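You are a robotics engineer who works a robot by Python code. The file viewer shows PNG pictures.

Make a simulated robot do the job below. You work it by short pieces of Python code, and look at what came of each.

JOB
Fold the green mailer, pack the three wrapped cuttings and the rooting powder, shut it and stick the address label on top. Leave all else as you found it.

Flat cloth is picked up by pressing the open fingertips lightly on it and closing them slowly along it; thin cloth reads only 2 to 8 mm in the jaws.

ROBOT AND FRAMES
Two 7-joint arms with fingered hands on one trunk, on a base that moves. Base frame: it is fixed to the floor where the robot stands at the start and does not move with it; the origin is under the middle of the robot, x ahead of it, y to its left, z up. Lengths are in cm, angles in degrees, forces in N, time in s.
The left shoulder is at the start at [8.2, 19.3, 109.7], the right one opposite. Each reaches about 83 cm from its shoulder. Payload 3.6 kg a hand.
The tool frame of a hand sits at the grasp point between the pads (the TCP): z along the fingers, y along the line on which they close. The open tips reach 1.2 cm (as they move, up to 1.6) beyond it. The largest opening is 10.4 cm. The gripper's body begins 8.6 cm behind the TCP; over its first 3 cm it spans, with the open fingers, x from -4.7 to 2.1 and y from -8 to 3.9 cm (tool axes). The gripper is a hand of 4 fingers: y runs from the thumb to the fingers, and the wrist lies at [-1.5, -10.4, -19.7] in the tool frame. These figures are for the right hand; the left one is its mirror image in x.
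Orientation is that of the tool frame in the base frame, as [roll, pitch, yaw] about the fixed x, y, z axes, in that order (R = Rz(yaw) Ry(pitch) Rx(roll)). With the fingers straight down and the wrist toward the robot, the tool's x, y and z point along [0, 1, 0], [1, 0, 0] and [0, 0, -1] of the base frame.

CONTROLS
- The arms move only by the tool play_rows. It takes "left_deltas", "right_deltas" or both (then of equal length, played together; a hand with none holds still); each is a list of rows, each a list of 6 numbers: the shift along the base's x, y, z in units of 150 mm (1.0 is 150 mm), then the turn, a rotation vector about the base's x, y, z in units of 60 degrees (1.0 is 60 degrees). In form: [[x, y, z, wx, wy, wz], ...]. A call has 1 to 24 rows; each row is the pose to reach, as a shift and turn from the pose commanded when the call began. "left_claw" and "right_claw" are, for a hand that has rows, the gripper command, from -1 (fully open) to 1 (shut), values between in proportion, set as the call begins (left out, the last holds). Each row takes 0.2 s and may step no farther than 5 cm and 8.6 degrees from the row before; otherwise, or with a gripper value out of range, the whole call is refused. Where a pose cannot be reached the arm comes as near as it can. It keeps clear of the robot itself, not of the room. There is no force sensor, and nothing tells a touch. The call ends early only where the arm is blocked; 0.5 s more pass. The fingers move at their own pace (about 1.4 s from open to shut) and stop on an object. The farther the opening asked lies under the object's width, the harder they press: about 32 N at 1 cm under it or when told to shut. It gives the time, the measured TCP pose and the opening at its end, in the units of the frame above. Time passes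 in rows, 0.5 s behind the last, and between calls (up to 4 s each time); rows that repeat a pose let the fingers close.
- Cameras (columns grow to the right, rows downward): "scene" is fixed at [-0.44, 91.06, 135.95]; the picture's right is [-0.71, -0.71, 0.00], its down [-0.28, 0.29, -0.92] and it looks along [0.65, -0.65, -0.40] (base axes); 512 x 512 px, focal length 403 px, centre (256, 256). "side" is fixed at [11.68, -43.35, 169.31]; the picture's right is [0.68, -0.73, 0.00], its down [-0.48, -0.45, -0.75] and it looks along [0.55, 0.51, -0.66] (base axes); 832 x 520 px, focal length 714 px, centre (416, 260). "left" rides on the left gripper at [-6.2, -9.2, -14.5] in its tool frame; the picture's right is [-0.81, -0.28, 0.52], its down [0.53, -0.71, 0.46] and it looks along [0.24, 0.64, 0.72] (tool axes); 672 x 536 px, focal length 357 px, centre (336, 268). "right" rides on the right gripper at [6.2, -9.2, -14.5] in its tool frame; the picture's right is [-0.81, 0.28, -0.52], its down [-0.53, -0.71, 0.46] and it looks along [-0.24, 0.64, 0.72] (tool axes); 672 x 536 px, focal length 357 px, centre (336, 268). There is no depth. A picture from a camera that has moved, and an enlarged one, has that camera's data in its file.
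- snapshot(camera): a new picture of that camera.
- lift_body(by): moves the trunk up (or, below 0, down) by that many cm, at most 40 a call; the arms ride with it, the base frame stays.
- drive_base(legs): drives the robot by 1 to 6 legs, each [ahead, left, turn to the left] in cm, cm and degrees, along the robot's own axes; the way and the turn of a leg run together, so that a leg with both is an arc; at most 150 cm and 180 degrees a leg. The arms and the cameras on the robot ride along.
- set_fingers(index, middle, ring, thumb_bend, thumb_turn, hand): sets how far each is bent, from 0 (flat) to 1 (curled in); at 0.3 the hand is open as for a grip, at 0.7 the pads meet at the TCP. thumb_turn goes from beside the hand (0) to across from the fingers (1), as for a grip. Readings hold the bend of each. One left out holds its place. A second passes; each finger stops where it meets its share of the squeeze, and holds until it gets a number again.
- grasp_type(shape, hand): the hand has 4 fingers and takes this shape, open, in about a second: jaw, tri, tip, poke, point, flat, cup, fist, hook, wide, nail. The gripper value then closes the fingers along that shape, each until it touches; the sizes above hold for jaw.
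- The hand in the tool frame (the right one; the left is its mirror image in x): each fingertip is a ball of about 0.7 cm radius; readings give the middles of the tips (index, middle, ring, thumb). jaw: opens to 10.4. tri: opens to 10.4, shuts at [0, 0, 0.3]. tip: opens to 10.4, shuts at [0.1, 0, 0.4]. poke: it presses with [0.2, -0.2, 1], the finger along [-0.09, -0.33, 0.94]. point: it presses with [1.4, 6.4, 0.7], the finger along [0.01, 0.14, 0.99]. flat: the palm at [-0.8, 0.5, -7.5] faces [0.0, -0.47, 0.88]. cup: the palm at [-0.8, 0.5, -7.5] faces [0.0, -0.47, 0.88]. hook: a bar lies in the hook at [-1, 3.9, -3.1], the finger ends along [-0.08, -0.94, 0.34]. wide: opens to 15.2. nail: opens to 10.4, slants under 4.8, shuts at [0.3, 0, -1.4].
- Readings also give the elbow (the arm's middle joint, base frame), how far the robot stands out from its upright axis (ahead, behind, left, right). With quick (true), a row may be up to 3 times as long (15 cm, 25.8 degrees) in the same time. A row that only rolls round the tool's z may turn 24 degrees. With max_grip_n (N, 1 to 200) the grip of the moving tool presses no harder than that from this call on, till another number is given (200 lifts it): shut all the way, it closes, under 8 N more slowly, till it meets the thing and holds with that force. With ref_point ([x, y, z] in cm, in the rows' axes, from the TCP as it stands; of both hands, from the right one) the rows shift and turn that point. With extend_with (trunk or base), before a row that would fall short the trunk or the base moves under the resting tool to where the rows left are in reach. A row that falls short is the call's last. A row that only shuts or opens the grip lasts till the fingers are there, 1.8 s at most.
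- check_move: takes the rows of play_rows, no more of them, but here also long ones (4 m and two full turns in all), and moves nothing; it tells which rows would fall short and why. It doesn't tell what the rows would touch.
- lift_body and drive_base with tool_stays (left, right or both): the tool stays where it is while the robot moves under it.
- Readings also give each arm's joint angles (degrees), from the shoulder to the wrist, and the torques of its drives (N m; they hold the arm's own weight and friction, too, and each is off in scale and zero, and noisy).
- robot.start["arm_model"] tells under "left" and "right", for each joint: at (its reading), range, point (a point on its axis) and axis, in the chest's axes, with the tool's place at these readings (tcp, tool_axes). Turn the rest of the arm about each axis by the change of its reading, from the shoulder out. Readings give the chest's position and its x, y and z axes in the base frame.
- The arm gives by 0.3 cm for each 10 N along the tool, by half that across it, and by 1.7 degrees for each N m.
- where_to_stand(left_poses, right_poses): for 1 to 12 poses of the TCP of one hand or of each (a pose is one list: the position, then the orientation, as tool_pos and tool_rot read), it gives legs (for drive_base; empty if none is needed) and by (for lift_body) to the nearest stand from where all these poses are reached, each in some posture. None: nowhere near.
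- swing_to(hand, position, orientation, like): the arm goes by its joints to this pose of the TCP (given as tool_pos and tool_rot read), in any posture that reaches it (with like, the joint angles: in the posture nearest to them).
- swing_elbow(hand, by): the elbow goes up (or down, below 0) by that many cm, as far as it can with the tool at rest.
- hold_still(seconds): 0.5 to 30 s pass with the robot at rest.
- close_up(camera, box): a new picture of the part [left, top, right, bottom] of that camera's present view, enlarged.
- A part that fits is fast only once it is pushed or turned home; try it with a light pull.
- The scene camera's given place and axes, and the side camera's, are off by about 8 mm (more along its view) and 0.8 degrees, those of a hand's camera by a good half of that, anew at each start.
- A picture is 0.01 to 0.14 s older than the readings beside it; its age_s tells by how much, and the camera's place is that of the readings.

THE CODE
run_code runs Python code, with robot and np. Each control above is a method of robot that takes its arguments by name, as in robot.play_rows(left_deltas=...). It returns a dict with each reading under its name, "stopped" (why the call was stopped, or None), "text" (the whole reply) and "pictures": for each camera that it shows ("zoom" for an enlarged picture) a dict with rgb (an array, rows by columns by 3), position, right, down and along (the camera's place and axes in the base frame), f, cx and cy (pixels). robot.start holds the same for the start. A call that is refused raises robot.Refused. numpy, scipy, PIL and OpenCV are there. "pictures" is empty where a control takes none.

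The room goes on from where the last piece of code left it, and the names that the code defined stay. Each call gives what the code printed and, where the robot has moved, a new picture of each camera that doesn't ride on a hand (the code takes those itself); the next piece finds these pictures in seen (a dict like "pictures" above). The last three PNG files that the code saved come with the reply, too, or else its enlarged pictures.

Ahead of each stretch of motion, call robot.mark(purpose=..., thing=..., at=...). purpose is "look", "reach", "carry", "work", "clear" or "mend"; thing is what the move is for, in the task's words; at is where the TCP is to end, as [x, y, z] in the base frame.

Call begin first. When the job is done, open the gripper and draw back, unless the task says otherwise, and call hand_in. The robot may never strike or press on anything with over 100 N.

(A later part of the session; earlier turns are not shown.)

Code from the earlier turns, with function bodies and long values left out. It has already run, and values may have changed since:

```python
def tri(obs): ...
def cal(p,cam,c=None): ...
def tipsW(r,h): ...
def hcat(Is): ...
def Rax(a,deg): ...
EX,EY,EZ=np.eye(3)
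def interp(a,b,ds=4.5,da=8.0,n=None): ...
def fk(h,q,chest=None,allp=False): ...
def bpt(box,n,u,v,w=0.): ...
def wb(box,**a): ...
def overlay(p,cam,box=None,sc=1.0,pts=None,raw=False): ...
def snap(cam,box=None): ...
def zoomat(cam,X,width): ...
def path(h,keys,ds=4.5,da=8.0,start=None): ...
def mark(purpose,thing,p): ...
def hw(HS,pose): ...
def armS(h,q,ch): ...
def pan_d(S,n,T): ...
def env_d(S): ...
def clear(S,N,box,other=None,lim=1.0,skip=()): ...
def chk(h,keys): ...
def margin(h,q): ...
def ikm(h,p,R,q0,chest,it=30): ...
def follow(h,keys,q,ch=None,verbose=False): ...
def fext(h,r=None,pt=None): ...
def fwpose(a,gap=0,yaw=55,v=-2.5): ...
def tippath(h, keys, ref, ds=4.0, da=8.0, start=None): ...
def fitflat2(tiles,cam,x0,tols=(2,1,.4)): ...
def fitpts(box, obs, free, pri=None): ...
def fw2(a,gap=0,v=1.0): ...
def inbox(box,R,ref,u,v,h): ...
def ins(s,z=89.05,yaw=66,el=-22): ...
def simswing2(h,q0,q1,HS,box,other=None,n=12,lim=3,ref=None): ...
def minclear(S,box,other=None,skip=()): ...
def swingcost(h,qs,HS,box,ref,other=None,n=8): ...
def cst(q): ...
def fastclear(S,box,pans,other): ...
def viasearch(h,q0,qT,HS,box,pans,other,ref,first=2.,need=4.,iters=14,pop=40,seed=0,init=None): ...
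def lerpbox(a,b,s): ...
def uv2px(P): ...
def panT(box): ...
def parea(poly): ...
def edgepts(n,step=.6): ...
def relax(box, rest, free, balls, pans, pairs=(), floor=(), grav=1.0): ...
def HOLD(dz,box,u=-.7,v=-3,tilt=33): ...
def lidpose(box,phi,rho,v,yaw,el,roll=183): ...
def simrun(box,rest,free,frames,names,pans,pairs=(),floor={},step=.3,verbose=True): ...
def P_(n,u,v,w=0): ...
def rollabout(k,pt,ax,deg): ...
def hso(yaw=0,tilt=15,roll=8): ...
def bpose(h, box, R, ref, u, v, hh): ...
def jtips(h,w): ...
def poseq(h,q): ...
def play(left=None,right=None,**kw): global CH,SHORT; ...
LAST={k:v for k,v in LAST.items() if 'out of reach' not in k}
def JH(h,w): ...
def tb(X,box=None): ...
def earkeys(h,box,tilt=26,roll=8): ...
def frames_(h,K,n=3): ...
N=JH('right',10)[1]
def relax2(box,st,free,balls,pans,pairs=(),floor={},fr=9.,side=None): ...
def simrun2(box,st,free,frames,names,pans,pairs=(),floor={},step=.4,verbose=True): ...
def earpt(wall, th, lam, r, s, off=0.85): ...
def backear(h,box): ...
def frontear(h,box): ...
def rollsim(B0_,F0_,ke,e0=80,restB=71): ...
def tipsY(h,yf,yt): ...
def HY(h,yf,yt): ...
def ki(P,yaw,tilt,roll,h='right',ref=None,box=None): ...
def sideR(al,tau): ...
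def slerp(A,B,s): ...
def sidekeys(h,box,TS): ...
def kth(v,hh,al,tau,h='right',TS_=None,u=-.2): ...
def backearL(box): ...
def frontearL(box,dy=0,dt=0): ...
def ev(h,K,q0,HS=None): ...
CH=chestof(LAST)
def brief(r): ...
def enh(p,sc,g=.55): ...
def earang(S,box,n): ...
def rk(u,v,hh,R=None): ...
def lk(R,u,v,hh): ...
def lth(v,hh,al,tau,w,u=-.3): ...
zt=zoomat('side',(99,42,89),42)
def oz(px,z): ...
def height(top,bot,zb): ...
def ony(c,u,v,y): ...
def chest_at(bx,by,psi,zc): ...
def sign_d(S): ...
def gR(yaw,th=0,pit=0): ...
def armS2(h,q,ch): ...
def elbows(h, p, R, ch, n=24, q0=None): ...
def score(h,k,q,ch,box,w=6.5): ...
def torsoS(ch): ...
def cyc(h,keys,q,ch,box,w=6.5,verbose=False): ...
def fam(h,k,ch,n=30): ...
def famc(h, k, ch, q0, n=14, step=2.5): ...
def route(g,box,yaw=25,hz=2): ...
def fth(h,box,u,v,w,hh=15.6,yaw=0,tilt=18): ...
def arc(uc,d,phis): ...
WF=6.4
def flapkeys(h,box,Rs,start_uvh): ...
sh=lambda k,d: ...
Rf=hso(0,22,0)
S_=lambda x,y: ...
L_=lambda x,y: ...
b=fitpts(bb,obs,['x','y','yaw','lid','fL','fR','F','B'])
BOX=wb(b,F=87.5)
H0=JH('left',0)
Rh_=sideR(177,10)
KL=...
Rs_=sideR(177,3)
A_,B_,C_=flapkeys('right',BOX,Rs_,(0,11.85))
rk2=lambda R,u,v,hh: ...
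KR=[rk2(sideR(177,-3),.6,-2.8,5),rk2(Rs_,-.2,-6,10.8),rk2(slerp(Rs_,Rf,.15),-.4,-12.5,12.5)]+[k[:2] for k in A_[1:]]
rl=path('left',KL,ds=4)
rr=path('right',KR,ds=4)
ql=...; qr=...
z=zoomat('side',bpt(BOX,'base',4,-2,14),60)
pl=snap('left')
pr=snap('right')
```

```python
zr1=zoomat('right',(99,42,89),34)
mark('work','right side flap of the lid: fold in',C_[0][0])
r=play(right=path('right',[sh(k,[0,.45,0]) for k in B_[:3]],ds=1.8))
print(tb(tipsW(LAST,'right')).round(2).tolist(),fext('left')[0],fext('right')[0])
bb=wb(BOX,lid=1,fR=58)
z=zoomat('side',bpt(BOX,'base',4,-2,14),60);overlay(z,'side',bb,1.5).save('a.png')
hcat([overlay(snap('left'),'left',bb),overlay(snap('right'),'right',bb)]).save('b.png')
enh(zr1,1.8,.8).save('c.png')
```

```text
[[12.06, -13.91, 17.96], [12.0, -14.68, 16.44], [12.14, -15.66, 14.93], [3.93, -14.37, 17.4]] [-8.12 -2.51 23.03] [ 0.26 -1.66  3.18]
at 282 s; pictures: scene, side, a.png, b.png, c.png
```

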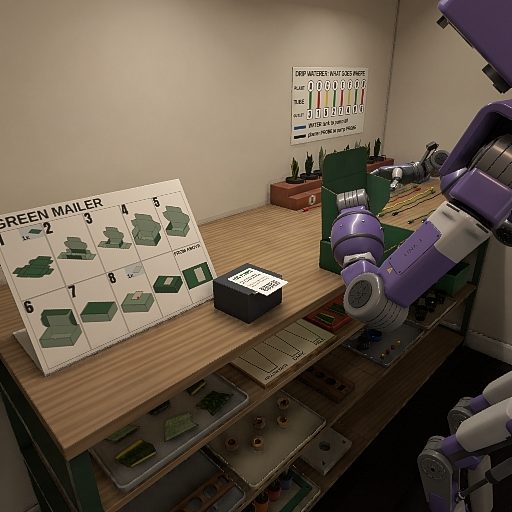

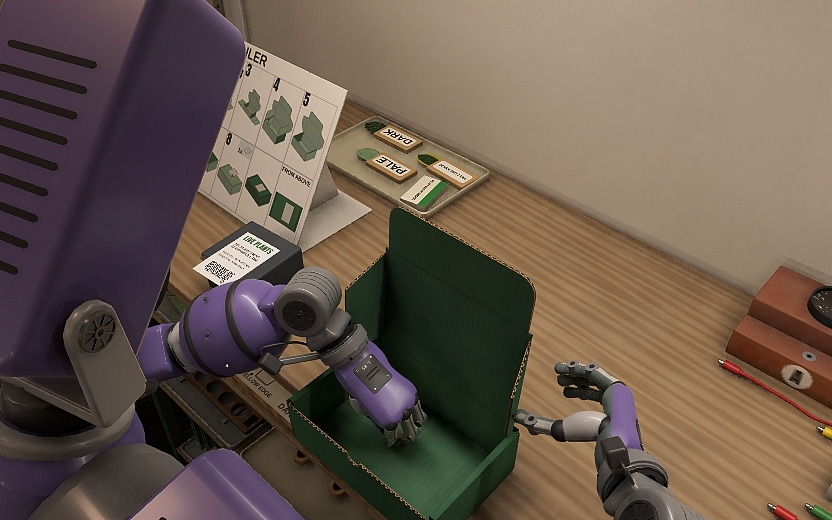

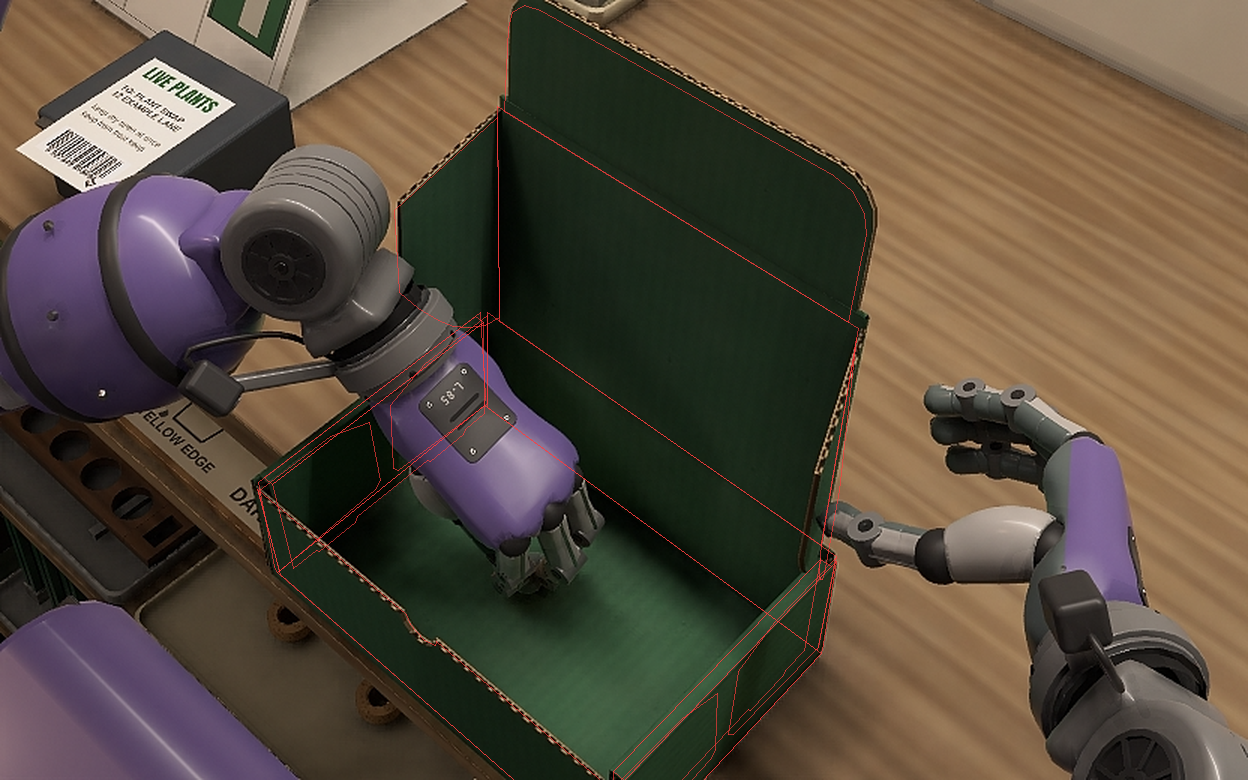

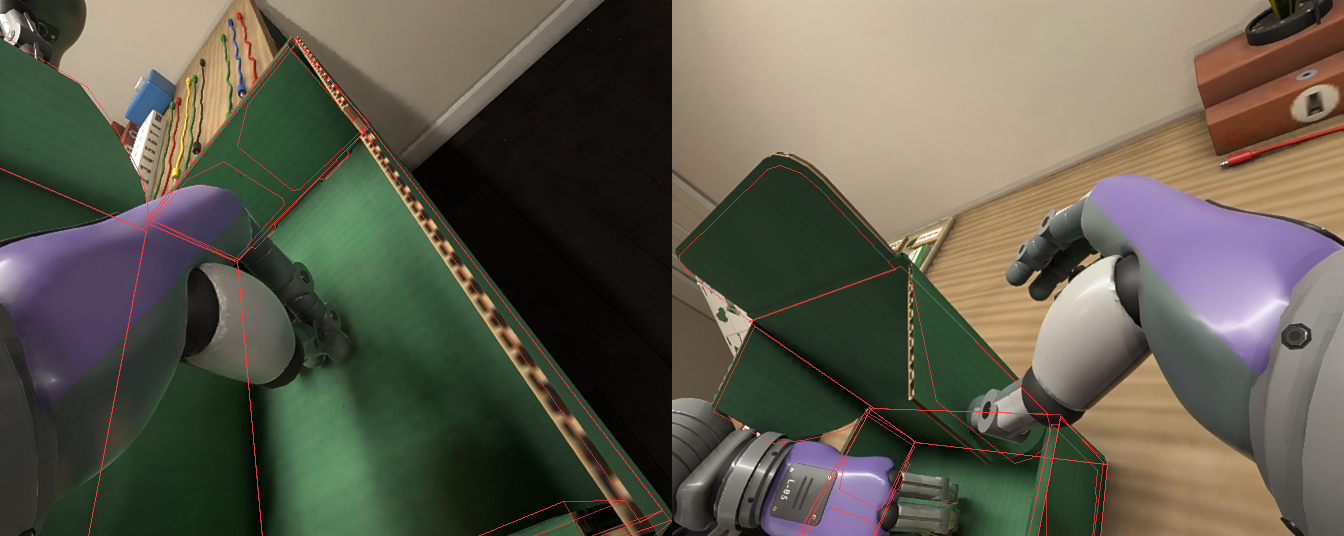

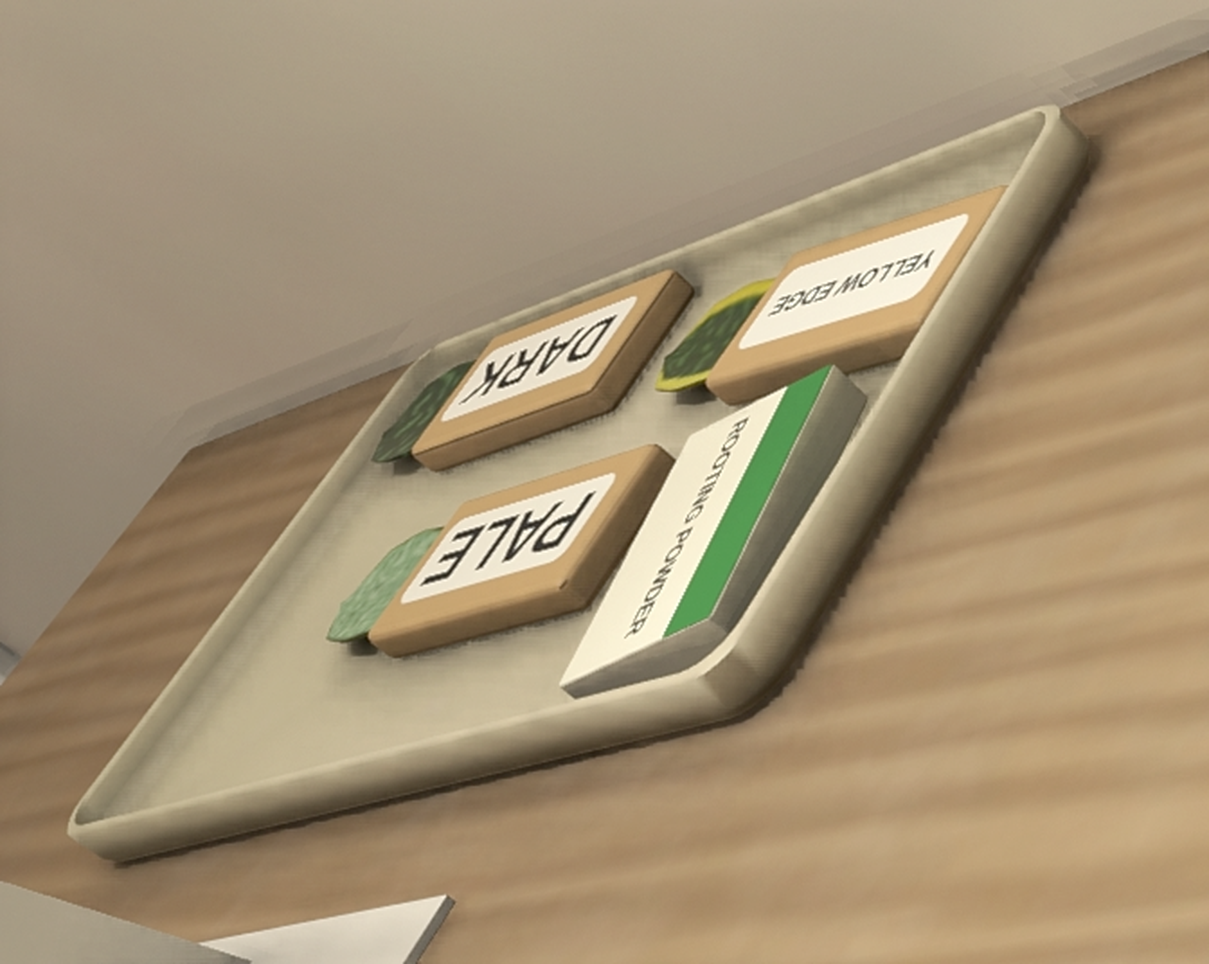

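```python
r=play(right=path('right',[sh(k,[.65,.45,0]) for k in B_[3:]],ds=1.8))
print(tb(tipsW(LAST,'right')).round(2).tolist(),fext('left')[0],fext('right')[0])
pr=snap('right');z=zoomat('side',bpt(BOX,'base',4,-2,14),60);overlay(z,'side',wb(BOX,lid=-5,fR=112),1.5).save('a.png');overlay(pr,'right',wb(BOX,lid=-5,fR=112),1.3).save('b.png')
```

```text
[[12.85, -9.22, 18.01], [12.79, -9.99, 16.48], [12.94, -10.97, 14.97], [5.01, -9.66, 17.47]] [-8.54 -1.86 23.75] [-1.23 -0.46  3.83]
at 284 s; pictures: scene, side, a.png, b.png
```

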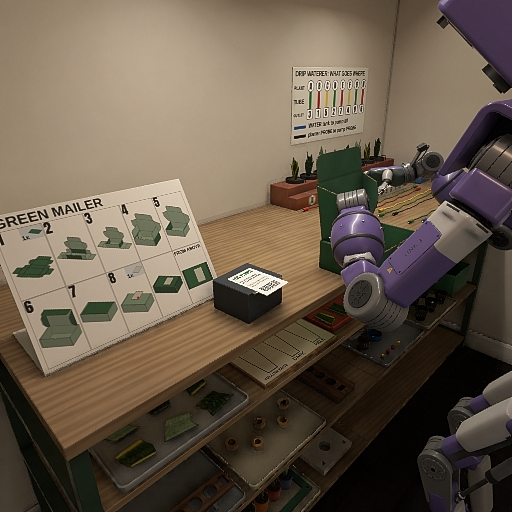

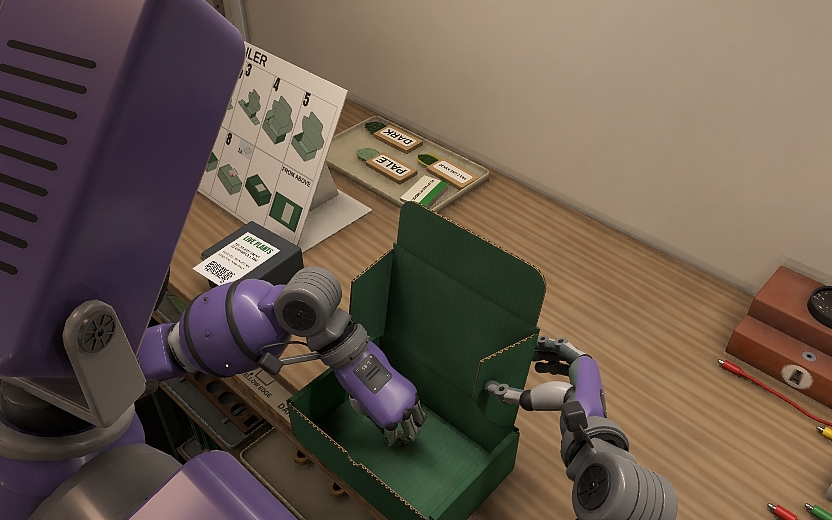

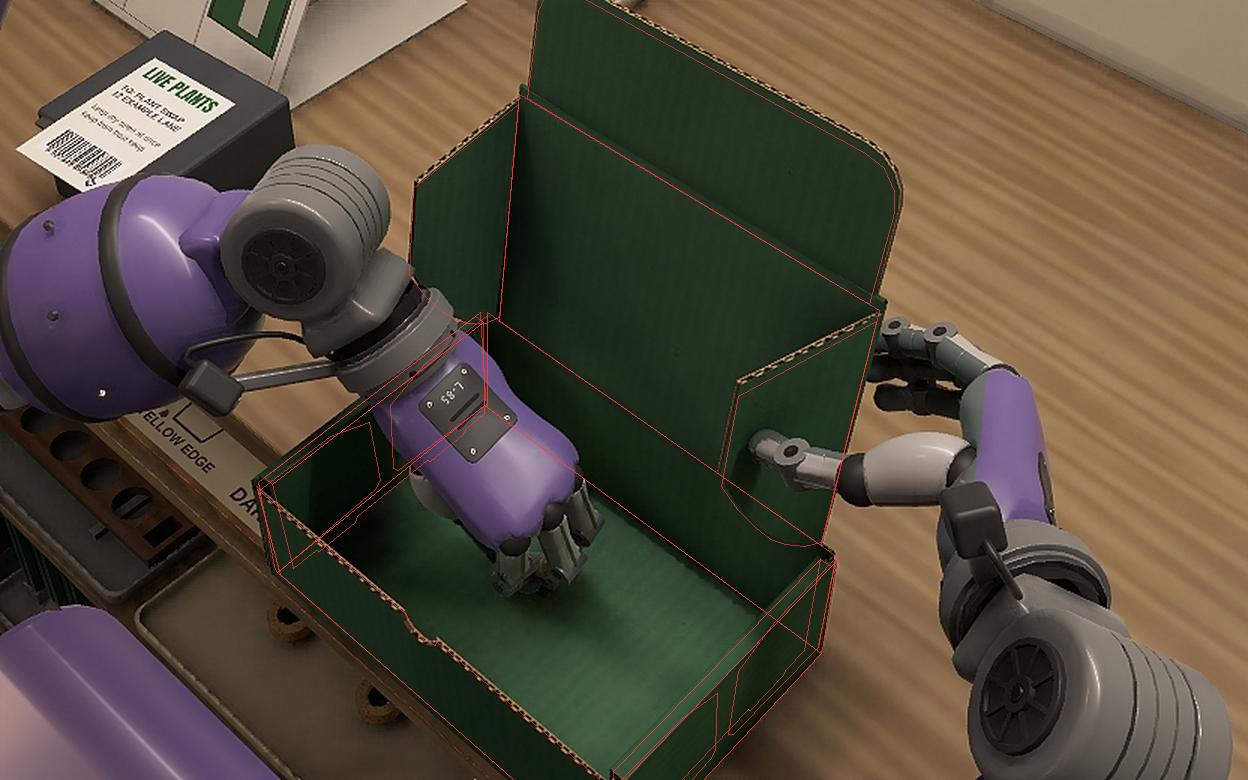

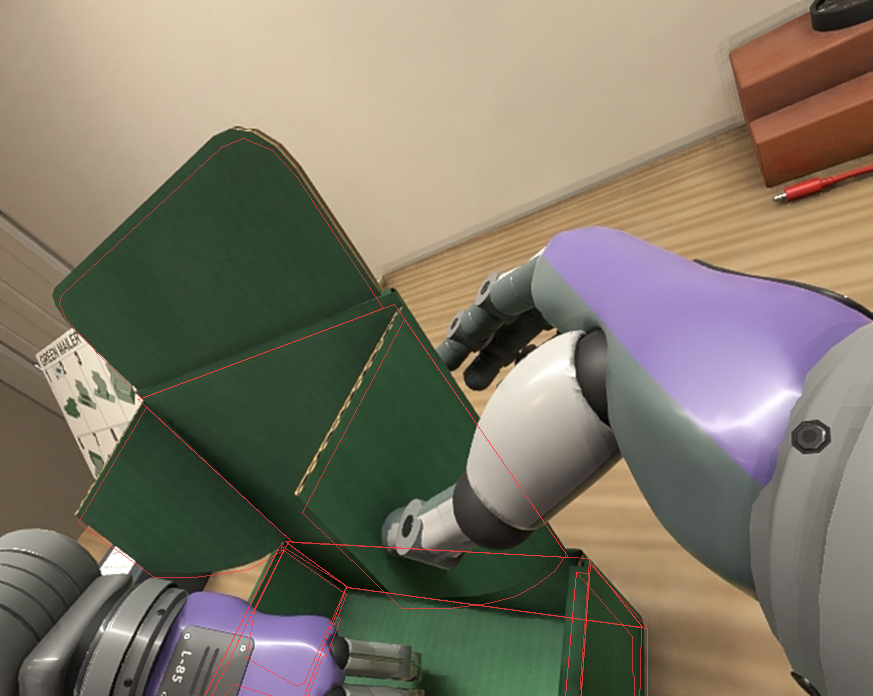

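```python
k=sh(C_[0],[.2,.55,0])
r=play(right=path('right',[(*k,3),(*k,2)]),right_claw=1-2*1.1/15.2)
print(tb(tipsW(LAST,'right')).round(2).tolist(),fext('left')[0],fext('right')[0],LAST['right_grip_width'])
# triangulate the tray and items from the side view and the right hand's still
c1=cal(zt,'side');c2=cal(zr1,'right')
def T2(p1,p2): return tri([(c1,p1[0]/1.7,p1[1]/1.7),(c2,p2[0]/1.8,p2[1]/1.8)])
for n,a,b_ in[('DARK B',(835,292),(672,270)),('DARK C',(722,353),(592,392)),('DARK D',(501,237),(412,451)),('DARK Cbot',(724,378),(612,412)),('DARK Bbot',(836,316),(694,292)),
 ('PALE B',(798,492),(655,444)),('PALE C',(678,558),(562,586)),('PALE D',(448,428),(368,633)),('PALE Cbot',(680,584),(585,609)),
 ('YEL D',(861,465),(706,384)),('YEL A',(972,402),(790,257)),('POW far+y',(847,522),(692,435)),('POW far-y',(1009,578),(832,366)),('POW near+y',(681,680),(561,685)),('POW near-y',(850,738),(710,618)),('POW far-y bot',(1009,607),(866,394)),
 ('tipD',(443,180),(374,461)),('tipP',(388,362),(328,640)),('tipY',(797,398),(657,388)),('rim far right',(1280,488),(1052,110)),('rim far left',(505,120),(425,355)),('foot',(493,762),(449,897))]:
    X,e=T2(a,b_);print(n,X.round(2),e)
```

```text
[[10.77, -5.95, 17.74], [10.93, -6.7, 16.19], [10.61, -7.51, 14.73], [6.31, -6.24, 17.18]] [-8.85 -2.62 23.58] [-1.09  0.71  3.86] 3.06
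DARK B [106.46  43.58  90.45] [0.28, 0.28]
DARK C [101.97  44.11  90.11] [0.25, 0.25]
DARK D [101.89  53.57  90.34] [0.27, 0.27]
DARK Cbot [101.82  43.92  89.36] [0.23, 0.23]
DARK Bbot [106.5   43.62  89.52] [0.24, 0.24]
PALE B [97.9  37.13 90.3 ] [0.28, 0.28]
PALE C [93.32 37.6  90.06] [0.22, 0.22]
PALE D [93.42 47.11 90.25] [0.29, 0.29]
PALE Cbot [93.18 37.44 89.28] [0.19, 0.19]
YEL D [100.16  36.78  90.23] [0.22, 0.22]
YEL A [104.77  36.47  90.39] [0.27, 0.27]
POW far+y [97.5  34.85 90.49] [0.25, 0.25]
POW far-y [98.48 29.56 90.52] [0.23, 0.23]
POW near+y [88.97 33.21 90.32] [0.28, 0.28]
POW near-y [90.03 27.91 90.37] [0.21, 0.21]
POW far-y bot [98.75 29.78 89.25] [0.2, 0.2]
tipD [103.21  57.81  89.93] [0.05, 0.05]
tipP [94.74 51.4  89.81] [0.01, 0.01]
tipY [101.76  40.98  89.82] [0.07, 0.07]
rim far right [107.32  26.88  90.38] [0.21, 0.21]
rim far left [107.52  58.99  90.14] [0.44, 0.44]
foot [84.4  36.07 88.57] [0.27, 0.27]
at 285 s; pictures: scene, side
```

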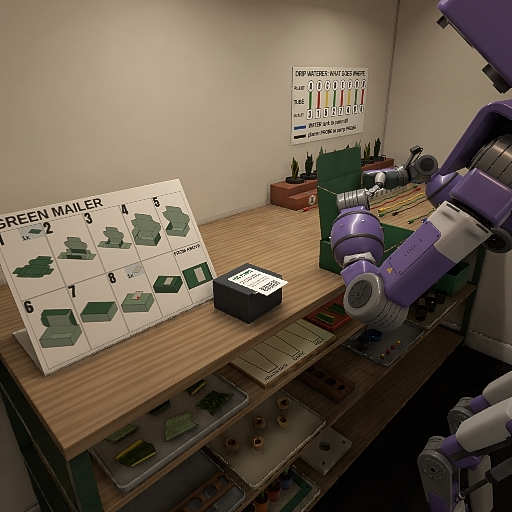

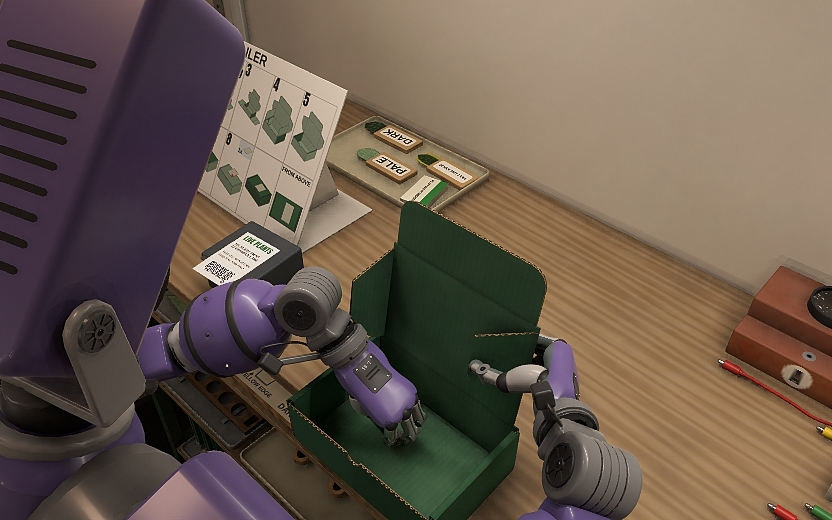

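```python
pr=snap('right');z=zoomat('side',bpt(BOX,'base',7,-6,15),36);overlay(z,'side',wb(BOX,lid=-5,fR=170),1.5).save('a.png');overlay(pr,'right',wb(BOX,lid=-5,fR=170),1.3).save('b.png')
```

```text
at 286 s; pictures: a.png, b.png
```

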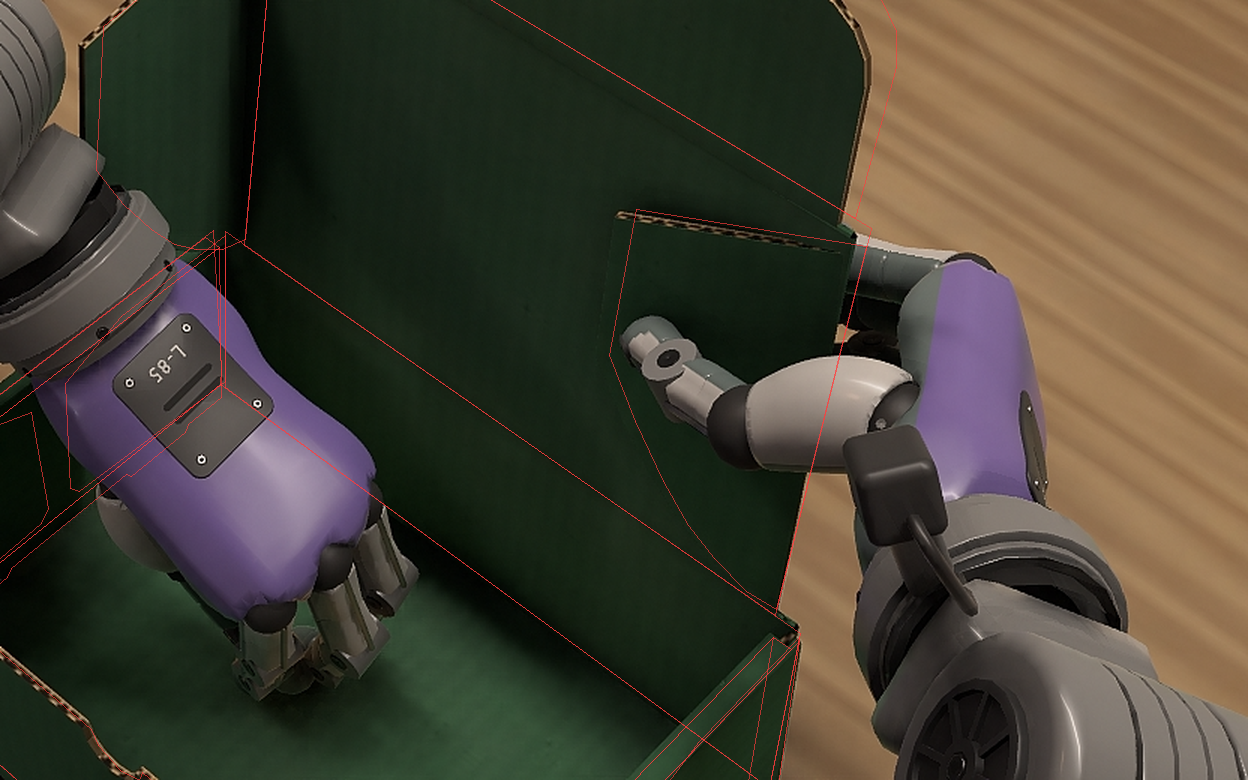

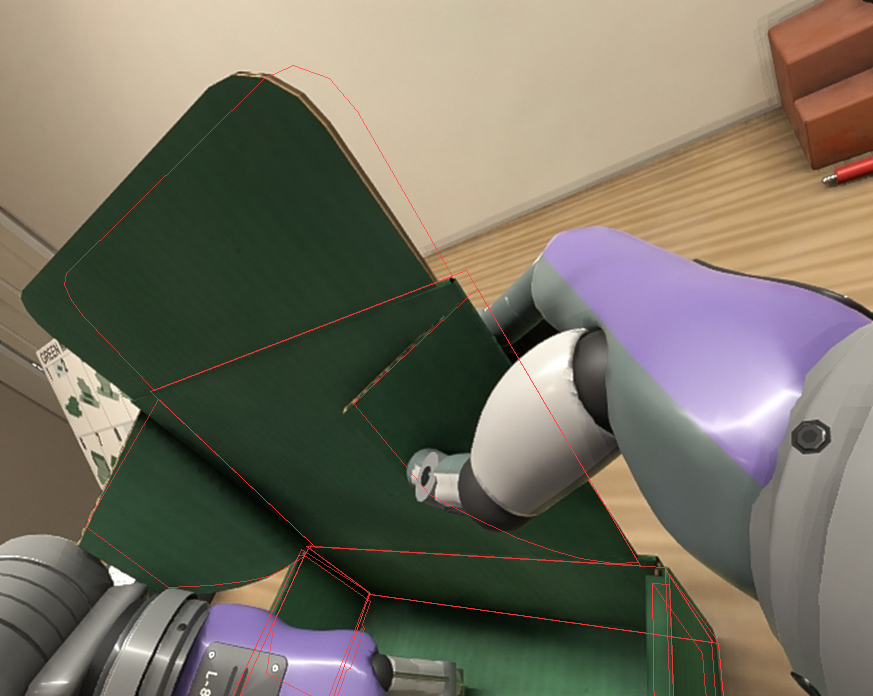

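```python
KR=[rk2(Rf,8.5,-9.4,17.3),rk2(Rf,8.0,-14.4,17.4)]
mark('clear','right side flap of the lid',KR[-1][0])
r=play(right=path('right',KR,ds=2.0),right_claw=1-2*5.6/15.2)
print(tb(tipsW(LAST,'right')).round(2).tolist(),fext('left')[0])
bb=wb(BOX,lid=-5,fR=88)
z=zoomat('side',bpt(BOX,'base',4,-2,14),60);pl=snap('left');pr=snap('right')
overlay(z,'side',bb,1.5).save('a.png')
hcat([overlay(pl,'left',bb,1.2),overlay(pr,'right',bb,1.2)]).save('b.png')
cs=cal(snap('scene'),'scene')
for n,p in {'head front low':(441,22),'head tip':(437,5),'head cam2':(490,85),'chest front top':(447,130),'chest front low':(445,210)}.items(): print(n,[ony(cs,*p,y).round(0) for y in(-3,5)])
```

```text
[[11.71, -14.03, 18.0], [11.52, -14.65, 16.39], [11.72, -15.52, 15.02], [4.29, -14.37, 17.35]] [-8.37 -2.47 23.41]
head front low [array([ 39.,  -3., 147.]), array([ 35.,   5., 146.])]
head tip [array([ 40.,  -3., 150.]), array([ 37.,   5., 149.])]
head cam2 [array([ 27.,  -3., 135.]), array([ 25.,   5., 135.])]
chest front top [array([ 34.,  -3., 126.]), array([ 31.,   5., 127.])]
chest front low [array([ 31.,  -3., 108.]), array([ 28.,   5., 110.])]
at 287 s; pictures: scene, side, a.png, b.png
```

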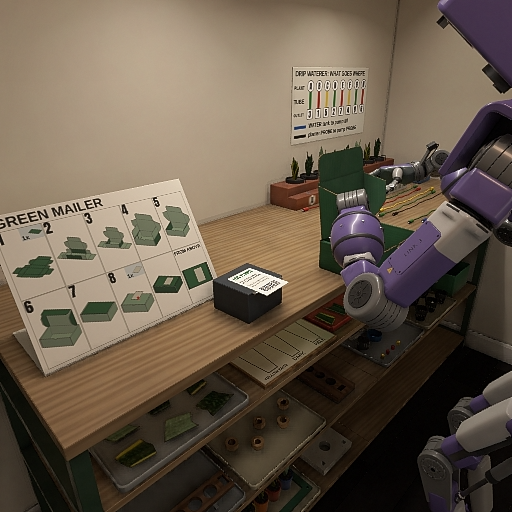

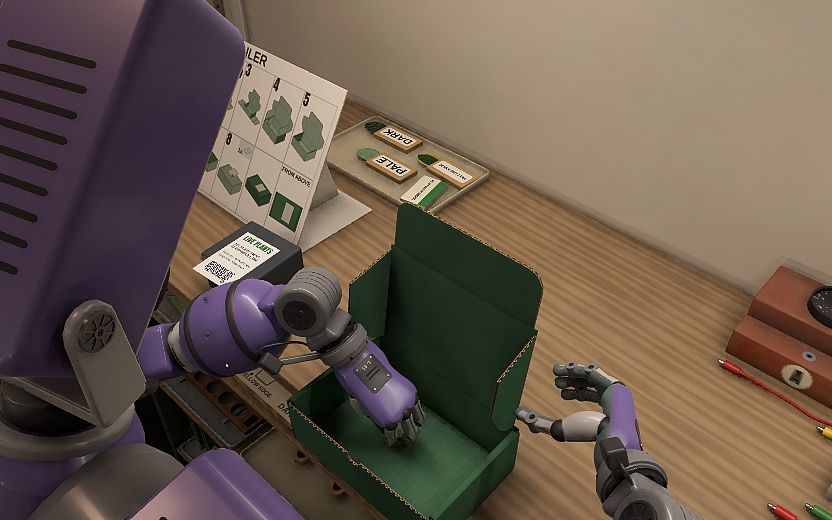

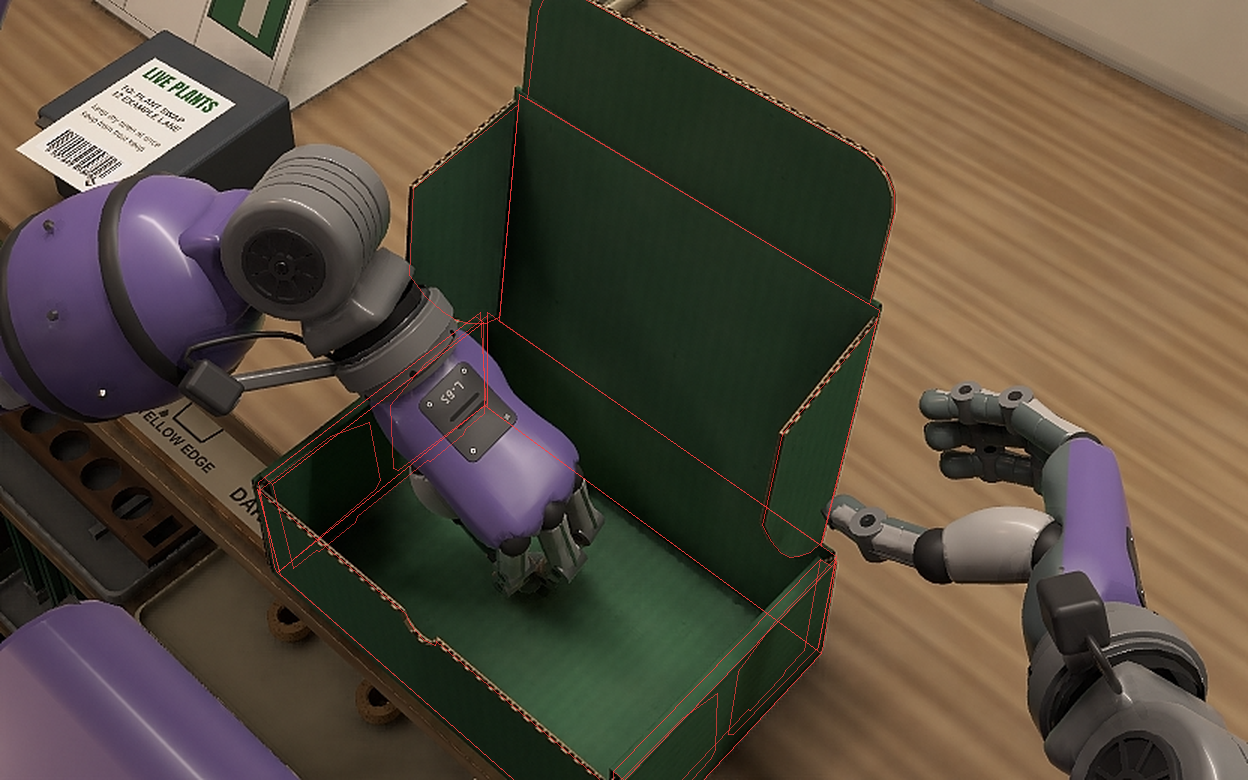

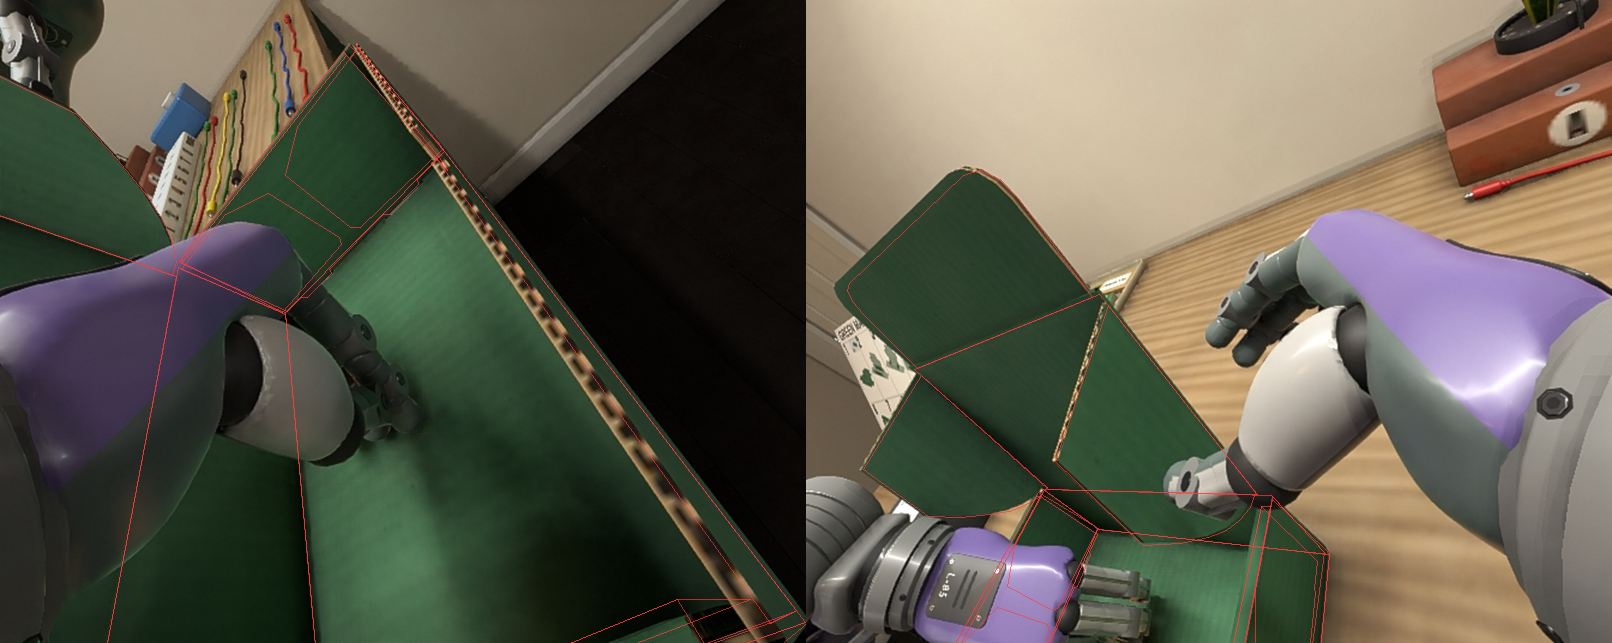

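```python
BOX=wb(BOX,lid=-5,fR=88,fL=86)
def torsoS(ch):
    return np.array([[*(ch[0]+ch[1]@[x,y,z]),r] for x,y,z,r in[(6,6,-3,11),(6,-6,-3,11),(6,4,-12,10),(6,-4,-12,10),(0,0,-28,11),(6,0,26,11)]])
def mkbox(c,yaw): b=wb(BOX);b['c']=np.array(c,float);b['yaw']=yaw;return b
GRIP=(sideR(178,9),-2.6,-11.93,5.2)
def gripk(box,dh=0): return bpose('right',box,GRIP[0],[0,0,0],GRIP[1],GRIP[2],GRIP[3]+dh)
def cyc(h,keys,q,ch,box,w=6.5,verbose=False,skip=()):
    cur=fk(h,q,ch);worst={};mm=np.full(7,999.);we=0;tot=0
    for k in keys:
        for p,R in interp(cur,k[:2]):
            q1,e,P=ikm(h,p,R,q,ch);tot+=abs(q1-q).max();q=q1;mm=np.minimum(mm,margin(h,q));we=max(we,e)
            A=armS2(h,q,ch);S=np.vstack([hw(JH(h,w),(p,R)),A]);D=env_d(S);D['table']=D['table'][60:]
            T=panT(box)
            for n in('lid','fL','fR','tuck','F','B','sL','sR'):D[n]=pan_d(S,n,T)[0]
            To=torsoS(ch);A2=np.vstack([A[:6],S[60:64]]);D['self']=(np.linalg.norm(A2[:,None,:3]-To[None,:,:3],axis=-1)-A2[:,3:4]-To[None,:,3])
            for n in D:
                if n not in skip:worst[n]=min(worst.get(n,99),D[n].min())
        cur=k[:2]
        if verbose:print('   ',k[0].round(0),q.round(0),'elb',P[3].round(0),'e %.1f'%e,'sign %.1f'%D['sign'].min())
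    return q,worst,mm,we,tot
def rep(n,res):
    q,wst,mm,we,tot=res;print('  ',n,q.round(0),' '.join('%s %.1f'%(m,wst[m]) for m in sorted(wst,key=wst.get) if wst[m]<3.5),'| m%.0f(j%d) e%.1f tot%.0f'%(mm.min(),mm.argmin()+1,we,tot));return q
def route(g,box,yaw=25,hz=2):
    Rb=gR(box['yaw']+yaw,0);p,R=g;B=lambda u,v,hh:bpt(box,'base',u,v,hh)
    return [(p,R),(p+[-.3,-.5,4.5],R),(np.array([p[0]-4,min(p[1]-9,26),98]),slerp(R,Rb,.3)),(B(-10,3,11.8),slerp(R,Rb,.8)),(B(-2,1,11),Rb),(B(-.3,0,8),Rb),(B(-.3,0,hz),Rb)]
YB={'POW':65,'YEL':22,'PALE':30,'DARK':30}
G={'POW':(np.array([95.3,31.9,90]),gR(100,0)@Rax(EY,-10)),'PALE':(np.array([95.8,42.5,90]),gR(14,8)),'YEL':(np.array([102.6,34,90]),gR(2,3)),'DARK':(np.array([100.5,43,90]),gR(10,6))}
q0=follow('right',[rk2(slerp(Rf,GRIP[0],.5),-1,-16,14),gripk(BOX)],LAST['right_joint angles'])[0][-1];print(q0.round(0))
def trial(psi,bx,by,bc,byaw,hov=(74,7,103),verbose=False):
    BX=mkbox(bc,byaw);q=follow('right',[gripk(BX)],q0)[0][-1];Rv=gR(20,0)
    q=rep('hover',cyc('right',[gripk(BX,5),(np.array(hov,float),Rv)],q,CH,BX,3,skip=('sR',)))
    for s in np.linspace(.1,1,10):
        ch=chest_at(9.9+(bx-9.9)*np.sin(s*np.pi/2),-3+(by+3)*s,psi*s,122.9);q,e,P=ikm('right',np.array(hov,float),Rv,q,ch)
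    print('  after drive',q.round(0),round(e,1),P[3].round(0),'shoulder',P[1].round(0))
    for n in G:
        K=route(G[n],BX,YB[n])
        q=rep(n+' pick',cyc('right',K[2::-1] if n=='POW' else K[::-1],q,ch,BX,verbose=verbose));q=rep(n+' put ',cyc('right',K[1:],q,ch,BX))
for a in[(50,24,28,(79,-2),-65),(40,24.5,30,(79,-2),-65),(50,24,24,(79,-4),-65)]:
    print(a);trial(*a)
```

```text
[ 38.  40. -14. 126.  76. -89. -48.]
(50, 24, 28, (79, -2), -65)
   hover [ 86. -14. -29.  61.  12. -85.  15.] fR 2.2 | m9(j2) e0.0 tot46
  after drive [   1.   29.   90.  135.   60. -115.   -4.] 0.0 [49.  1. 98.] shoulder [ 42.  20. 122.]
   POW pick [ 46.  53.   7.  63.  78. -82. -78.] F 2.0 sR 2.1 | m4(j6) e0.0 tot87
   POW put  [ -6.  18.  80. 116.  42. -85.  -6.] F 2.3 fR 2.5 B 3.0 sR 3.1 sL 3.2 lid 3.2 table 3.2 | m12(j4) e0.0 tot105
   PALE pick [ 48.  41.  -2.  83.  26. -74.  36.] table 0.2 sign 0.6 F 1.8 sL 2.1 sR 2.1 B 2.2 lid 2.5 fR 3.4 | m0(j6) e0.6 tot141
   PALE put  [-10.  20.  69. 122.  19. -91.  39.] sign 0.6 F 2.1 sL 2.1 B 2.2 sR 2.3 lid 2.5 | m2(j6) e0.0 tot106
   YEL pick [ 56.  56. -19.  70.  34. -67.  46.] wall 1.9 sL 1.9 F 2.1 B 2.3 lid 2.6 sR 3.2 table 3.3 | m0(j6) e0.4 tot136
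   YEL put  [-22.  27.  64. 122.  22. -91.  60.] sL 1.9 wall 2.1 F 2.1 B 2.3 lid 2.6 | m2(j6) e0.0 tot129
   DARK pick [-49. 131.  27.  68.  80. -26.  79.] sign 0.4 sL 1.9 F 2.1 B 2.2 lid 2.5 | m5(j4) e0.0 tot144
   DARK put  [ 60. 126. -98. 122.  28. -41. 131.] sign 1.1 sL 1.9 F 2.1 B 2.2 lid 2.5 | m5(j4) e0.0 tot158
(40, 24.5, 30, (79, -2), -65)
   hover [ 86. -14. -29.  61.  12. -85.  15.] fR 2.2 | m9(j2) e0.0 tot46
  after drive [   8.   33.   75.  134.   58. -115.   -3.] 0.0 [50.  1. 98.] shoulder [ 41.  19. 122.]
   POW pick [ 62.  44.  -4.  58.  71. -85. -81.] F 2.3 sR 2.4 | m5(j6) e0.0 tot91
   POW put  [ -2.  24.  68. 115.  41. -85.  -4.] F 2.3 fR 2.5 B 3.0 sL 3.2 lid 3.2 table 3.3 sR 3.4 | m13(j4) e0.0 tot110
   PALE pick [ 58.  32. -11.  79.  23. -74.  32.] table 0.3 sign 0.3 F 2.0 sL 2.1 B 2.2 sR 2.2 lid 2.5 fR 3.4 | m0(j6) e0.7 tot139
   PALE put  [ -5.  27.  57. 121.  18. -92.  41.] sign 0.3 F 2.1 sL 2.1 B 2.2 sR 2.4 lid 2.5 | m1(j6) e0.0 tot104
   YEL pick [ 67.  44. -25.  65.  28. -68.  40.] wall 1.9 sL 1.9 F 2.1 B 2.3 lid 2.6 sR 3.1 table 3.4 | m0(j6) e0.5 tot137
   YEL put  [-18.  37.  53. 121.  22. -91.  64.] sL 1.9 wall 2.1 F 2.1 B 2.3 lid 2.6 | m3(j6) e0.0 tot131
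   DARK pick [-55. 142.  34.  62.  86. -26.  72.] sign 0.1 sL 1.9 F 2.1 B 2.2 lid 2.5 | m5(j2) e0.0 tot146
   DARK put  [ 50. 119. -81. 121.  32. -44. 127.] sign 0.7 sL 1.9 F 2.1 B 2.2 lid 2.5 | m7(j4) e0.0 tot154
(50, 24, 24, (79, -4), -65)
   hover [ 86. -14. -29.  61.  12. -85.  16.] fR 2.2 F 3.2 | m9(j2) e0.0 tot48
  after drive [   2.   29.   83.  140.   58. -115.    3.] 0.0 [50. -2. 98.] shoulder [ 42.  16. 122.]
   POW pick [ 52.  51.   1.  62.  75. -81. -75.] F 1.5 sR 1.5 | m5(j6) e0.0 tot89
   POW put  [ -8.  18.  77. 119.  41. -84.  -1.] F 2.3 fR 2.5 B 3.0 sR 3.1 sL 3.2 lid 3.2 | m10(j4) e0.0 tot109
   PALE pick [ 56.  41. -13.  79.  26. -72.  41.] table 0.3 sign 0.9 sR 1.6 F 1.6 B 2.2 sL 2.4 lid 2.5 fR 3.4 | m0(j6) e1.0 tot155
   PALE put  [-15.  23.  64. 124.  20. -91.  48.] sign 0.9 F 2.1 B 2.2 sL 2.4 lid 2.5 sR 3.5 | m3(j6) e0.0 tot117
   YEL pick [ 63.  52. -25.  66.  31. -68.  48.] sL 1.9 wall 1.9 F 1.9 B 2.3 lid 2.6 | m0(j6) e0.3 tot149
   YEL put  [-22.  29.  61. 124.  21. -93.  64.] sL 1.9 F 1.9 wall 2.1 B 2.3 lid 2.6 | m0(j6) e0.0 tot137
   DARK pick [-54. 136.  31.  62.  85. -28.  76.] sign 0.5 sL 2.1 F 2.1 B 2.2 lid 2.5 | m4(j4) e0.0 tot146
   DARK put  [ 57. 125. -94. 124.  29. -44. 134.] sign 1.1 sL 2.1 F 2.1 B 2.2 lid 2.5 | m4(j4) e0.0 tot161
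at 287 s; pictures: none, as the robot has not moved
```

```python
def route(g,box,yaw=25,hz=2):
    Rb=gR(box['yaw']+yaw,0);p,R=g;B=lambda u,v,hh:bpt(box,'base',u,v,hh)
    return [(p,R),(p+[0,-.3,2.5],R),(np.array([p[0]-1.5,min(p[1]-8,29),95.5]),slerp(R,Rb,.1)),(np.array([88,19,98.5]),slerp(R,Rb,.45)),(B(-8,3,10.6),slerp(R,Rb,.85)),(B(-1.5,.5,10.4),Rb),(B(-.3,0,7),Rb),(B(-.3,0,hz),Rb)]
YB={'POW':70,'PALE':38,'YEL':22,'DARK':38}
G={'POW':(np.array([95.3,31.9,90]),gR(100,0)@Rax(EY,-10)),'PALE':(np.array([95.8,41.6,90]),gR(20,14,3)),'YEL':(np.array([102.6,34,90]),gR(3,3)),'DARK':(np.array([101,44,90]),gR(20,14,3))}
def trial2(psi,bx,by,bc,byaw,zc=122.9,sel=None):
    BX=mkbox(bc,byaw);ch=chest_at(bx,by,psi,zc)
    F=famc('right',G['PALE'],ch,np.array([48,41,-2,83,26,-74,36.]),n=16)
    F=sorted(F,key=lambda q:fk('right',q,ch,True)[2][3][2])
    for q in F[::2]:
        el=fk('right',q,ch,True)[2][3]
        if el[2]<103 or el[1]>18: continue
        print(' start',q.round(0),'elbow',el.round(0))
        K=route(G['PALE'],BX,YB['PALE']);qb=rep('PALE put',cyc('right',K[1:],q,ch,BX,skip=('F','B','sL','sR','lid','wall')))
        for n in('POW','YEL','DARK'):
            K=route(G[n],BX,YB[n]);rep(n+' pick',cyc('right',K[::-1],qb,ch,BX,skip=('F','B','sL','sR','lid','wall')))
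trial2(45,24.3,28,(80,-1),-65)
```

```text
start [ 50.  44. -10.  82.  38. -63.  32.] elbow [ 66.  13. 103.]
   PALE put [-18.  30.  60. 122.  27. -84.  45.]  | m10(j4) e0.0 tot103
   POW pick [ -54.  116.   38.   61.  164.  -45. -101.] fR 1.6 | m0(j5) e0.0 tot183
   YEL pick [ 62.  47. -19.  67.  28. -69.  40.]  | m1(j6) e0.0 tot124
   DARK pick [ 66.  43. -23.  61.  43. -55.  26.]  | m10(j4) e0.0 tot125
 start [ 52.  49. -18.  82.  42. -59.  37.] elbow [ 67.  11. 105.]
   PALE put [-23.  33.  59. 122.  29. -81.  50.]  | m10(j4) e0.0 tot116
   POW pick [ -55.  115.   41.   61.  161.  -46. -100.] fR 1.6 | m3(j5) e0.0 tot179
   YEL pick [ 64.  50. -25.  67.  32. -67.  43.]  | m3(j6) e0.0 tot138
   DARK pick [ 67.  44. -26.  61.  45. -54.  27.]  | m10(j4) e0.0 tot134
 start [ 55.  54. -27.  82.  45. -56.  42.] elbow [ 68.  10. 107.]
   PALE put [ 54. 122. -88. 122.  27. -40. 126.]  | m10(j4) e0.0 tot126
   POW pick [-50. 119.  29.  61.  -7.  44.  74.] fR 1.6 | m9(j2) e0.0 tot166
   YEL pick [ 66.  53. -32.  67.  35. -65.  47.]  | m10(j4) e0.0 tot126
   DARK pick [-56. 133.  33.  61. 104. -13.  48.] sign 3.3 | m10(j4) e0.0 tot151
 start [ 76.  64. -63.  82.  53. -43.  56.] elbow [ 71.   9. 114.]
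   PALE put [ 76. 122. -99. 122.  32. -46. 110.]  | m10(j4) e0.0 tot94
   POW pick [-46. 124.  15.  61.   9.  45.  65.] fR 1.6 | m10(j2) e0.0 tot157
   YEL pick [ 81.  60. -63.  67.  48. -57.  57.]  | m10(j4) e0.0 tot112
   DARK pick [ 79.  53. -57.  61.  59. -44.  38.]  | m10(j4) e0.0 tot113
 start [ 82.  66. -72.  82.  55. -41.  58.] elbow [ 71.   9. 115.]
   PALE put [  84.  123. -103.  122.   34.  -48.  105.]  | m10(j4) e0.0 tot90
   POW pick [-45. 127.   8.  61.  18.  45.  60.] fR 1.6 | m10(j2) e0.0 tot160
   YEL pick [ 87.  61. -73.  67.  51. -55.  60.]  | m10(j4) e0.0 tot112
   DARK pick [ 84.  55. -67.  61.  63. -40.  41.]  | m10(j4) e0.0 tot110
 start [ 102.   66. -100.   82.   58.  -34.   66.] elbow [ 72.  10. 119.]
   PALE put [ 110.  128. -114.  122.   36.  -58.   87.]  | m10(j4) e0.0 tot89
   POW pick [ 82.  69. -68.  61. 119. -58. -82.] fR 1.6 | m10(j2) e0.0 tot194
   YEL pick [ 105.   62. -103.   67.   60.  -47.   67.]  | m10(j4) e0.0 tot115
   DARK pick [102.  56. -99.  61.  75. -30.  47.]  | m10(j4) e0.0 tot108
 start [ 108.   65. -109.   82.   58.  -31.   69.] elbow [ 72.  10. 120.]
   PALE put [ 119.  131. -117.  122.   36.  -62.   81.]  | m10(j4) e0.0 tot91
   POW pick [ 93.  70. -86.  61. 128. -54. -85.] fR 1.6 | m10(j2) e0.0 tot187
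   YEL pick [ 112.   61. -114.   67.   64.  -44.   69.]  | m10(j4) e0.0 tot116
   DARK pick [ 107.   55. -110.   61.   79.  -27.   49.]  | m10(j4) e0.0 tot108
 start [ 120.   63. -128.   82.   59.  -26.   76.] elbow [ 73.  11. 122.]
   PALE put [ 137.  138. -121.  122.   34.  -71.   67.]  | m9(j2) e0.0 tot100
   POW pick [ 110.   69. -113.   61.  143.  -49.  -91.] fR 1.6 | m7(j2) e0.0 tot181
   YEL pick [ 124.   56. -137.   67.   72.  -36.   74.]  | m9(j3) e0.0 tot120
   DARK pick [ 118.   51. -131.   61.   90.  -19.   51.]  | m9(j2) e0.0 tot112
 start [ 130.   57. -145.   82.   57.  -19.   87.] elbow [ 73.  13. 125.]
   PALE put [ 149.  144. -121.  122.   31.  -78.   57.]  | m0(j3) e0.0 tot112
   POW pick [ 120.   67. -129.   61.  153.  -47.  -96.] fR 1.6 | m2(j2) e0.0 tot178
   YEL pick [ 127.   54. -144.   67.   75.  -33.   75.]  | m0(j1) e0.0 tot126
   DARK pick [ 121.   49. -139.   61.   96.  -16.   50.]  | m0(j3) e0.0 tot121
at 287 s; pictures: none, as the robot has not moved
```

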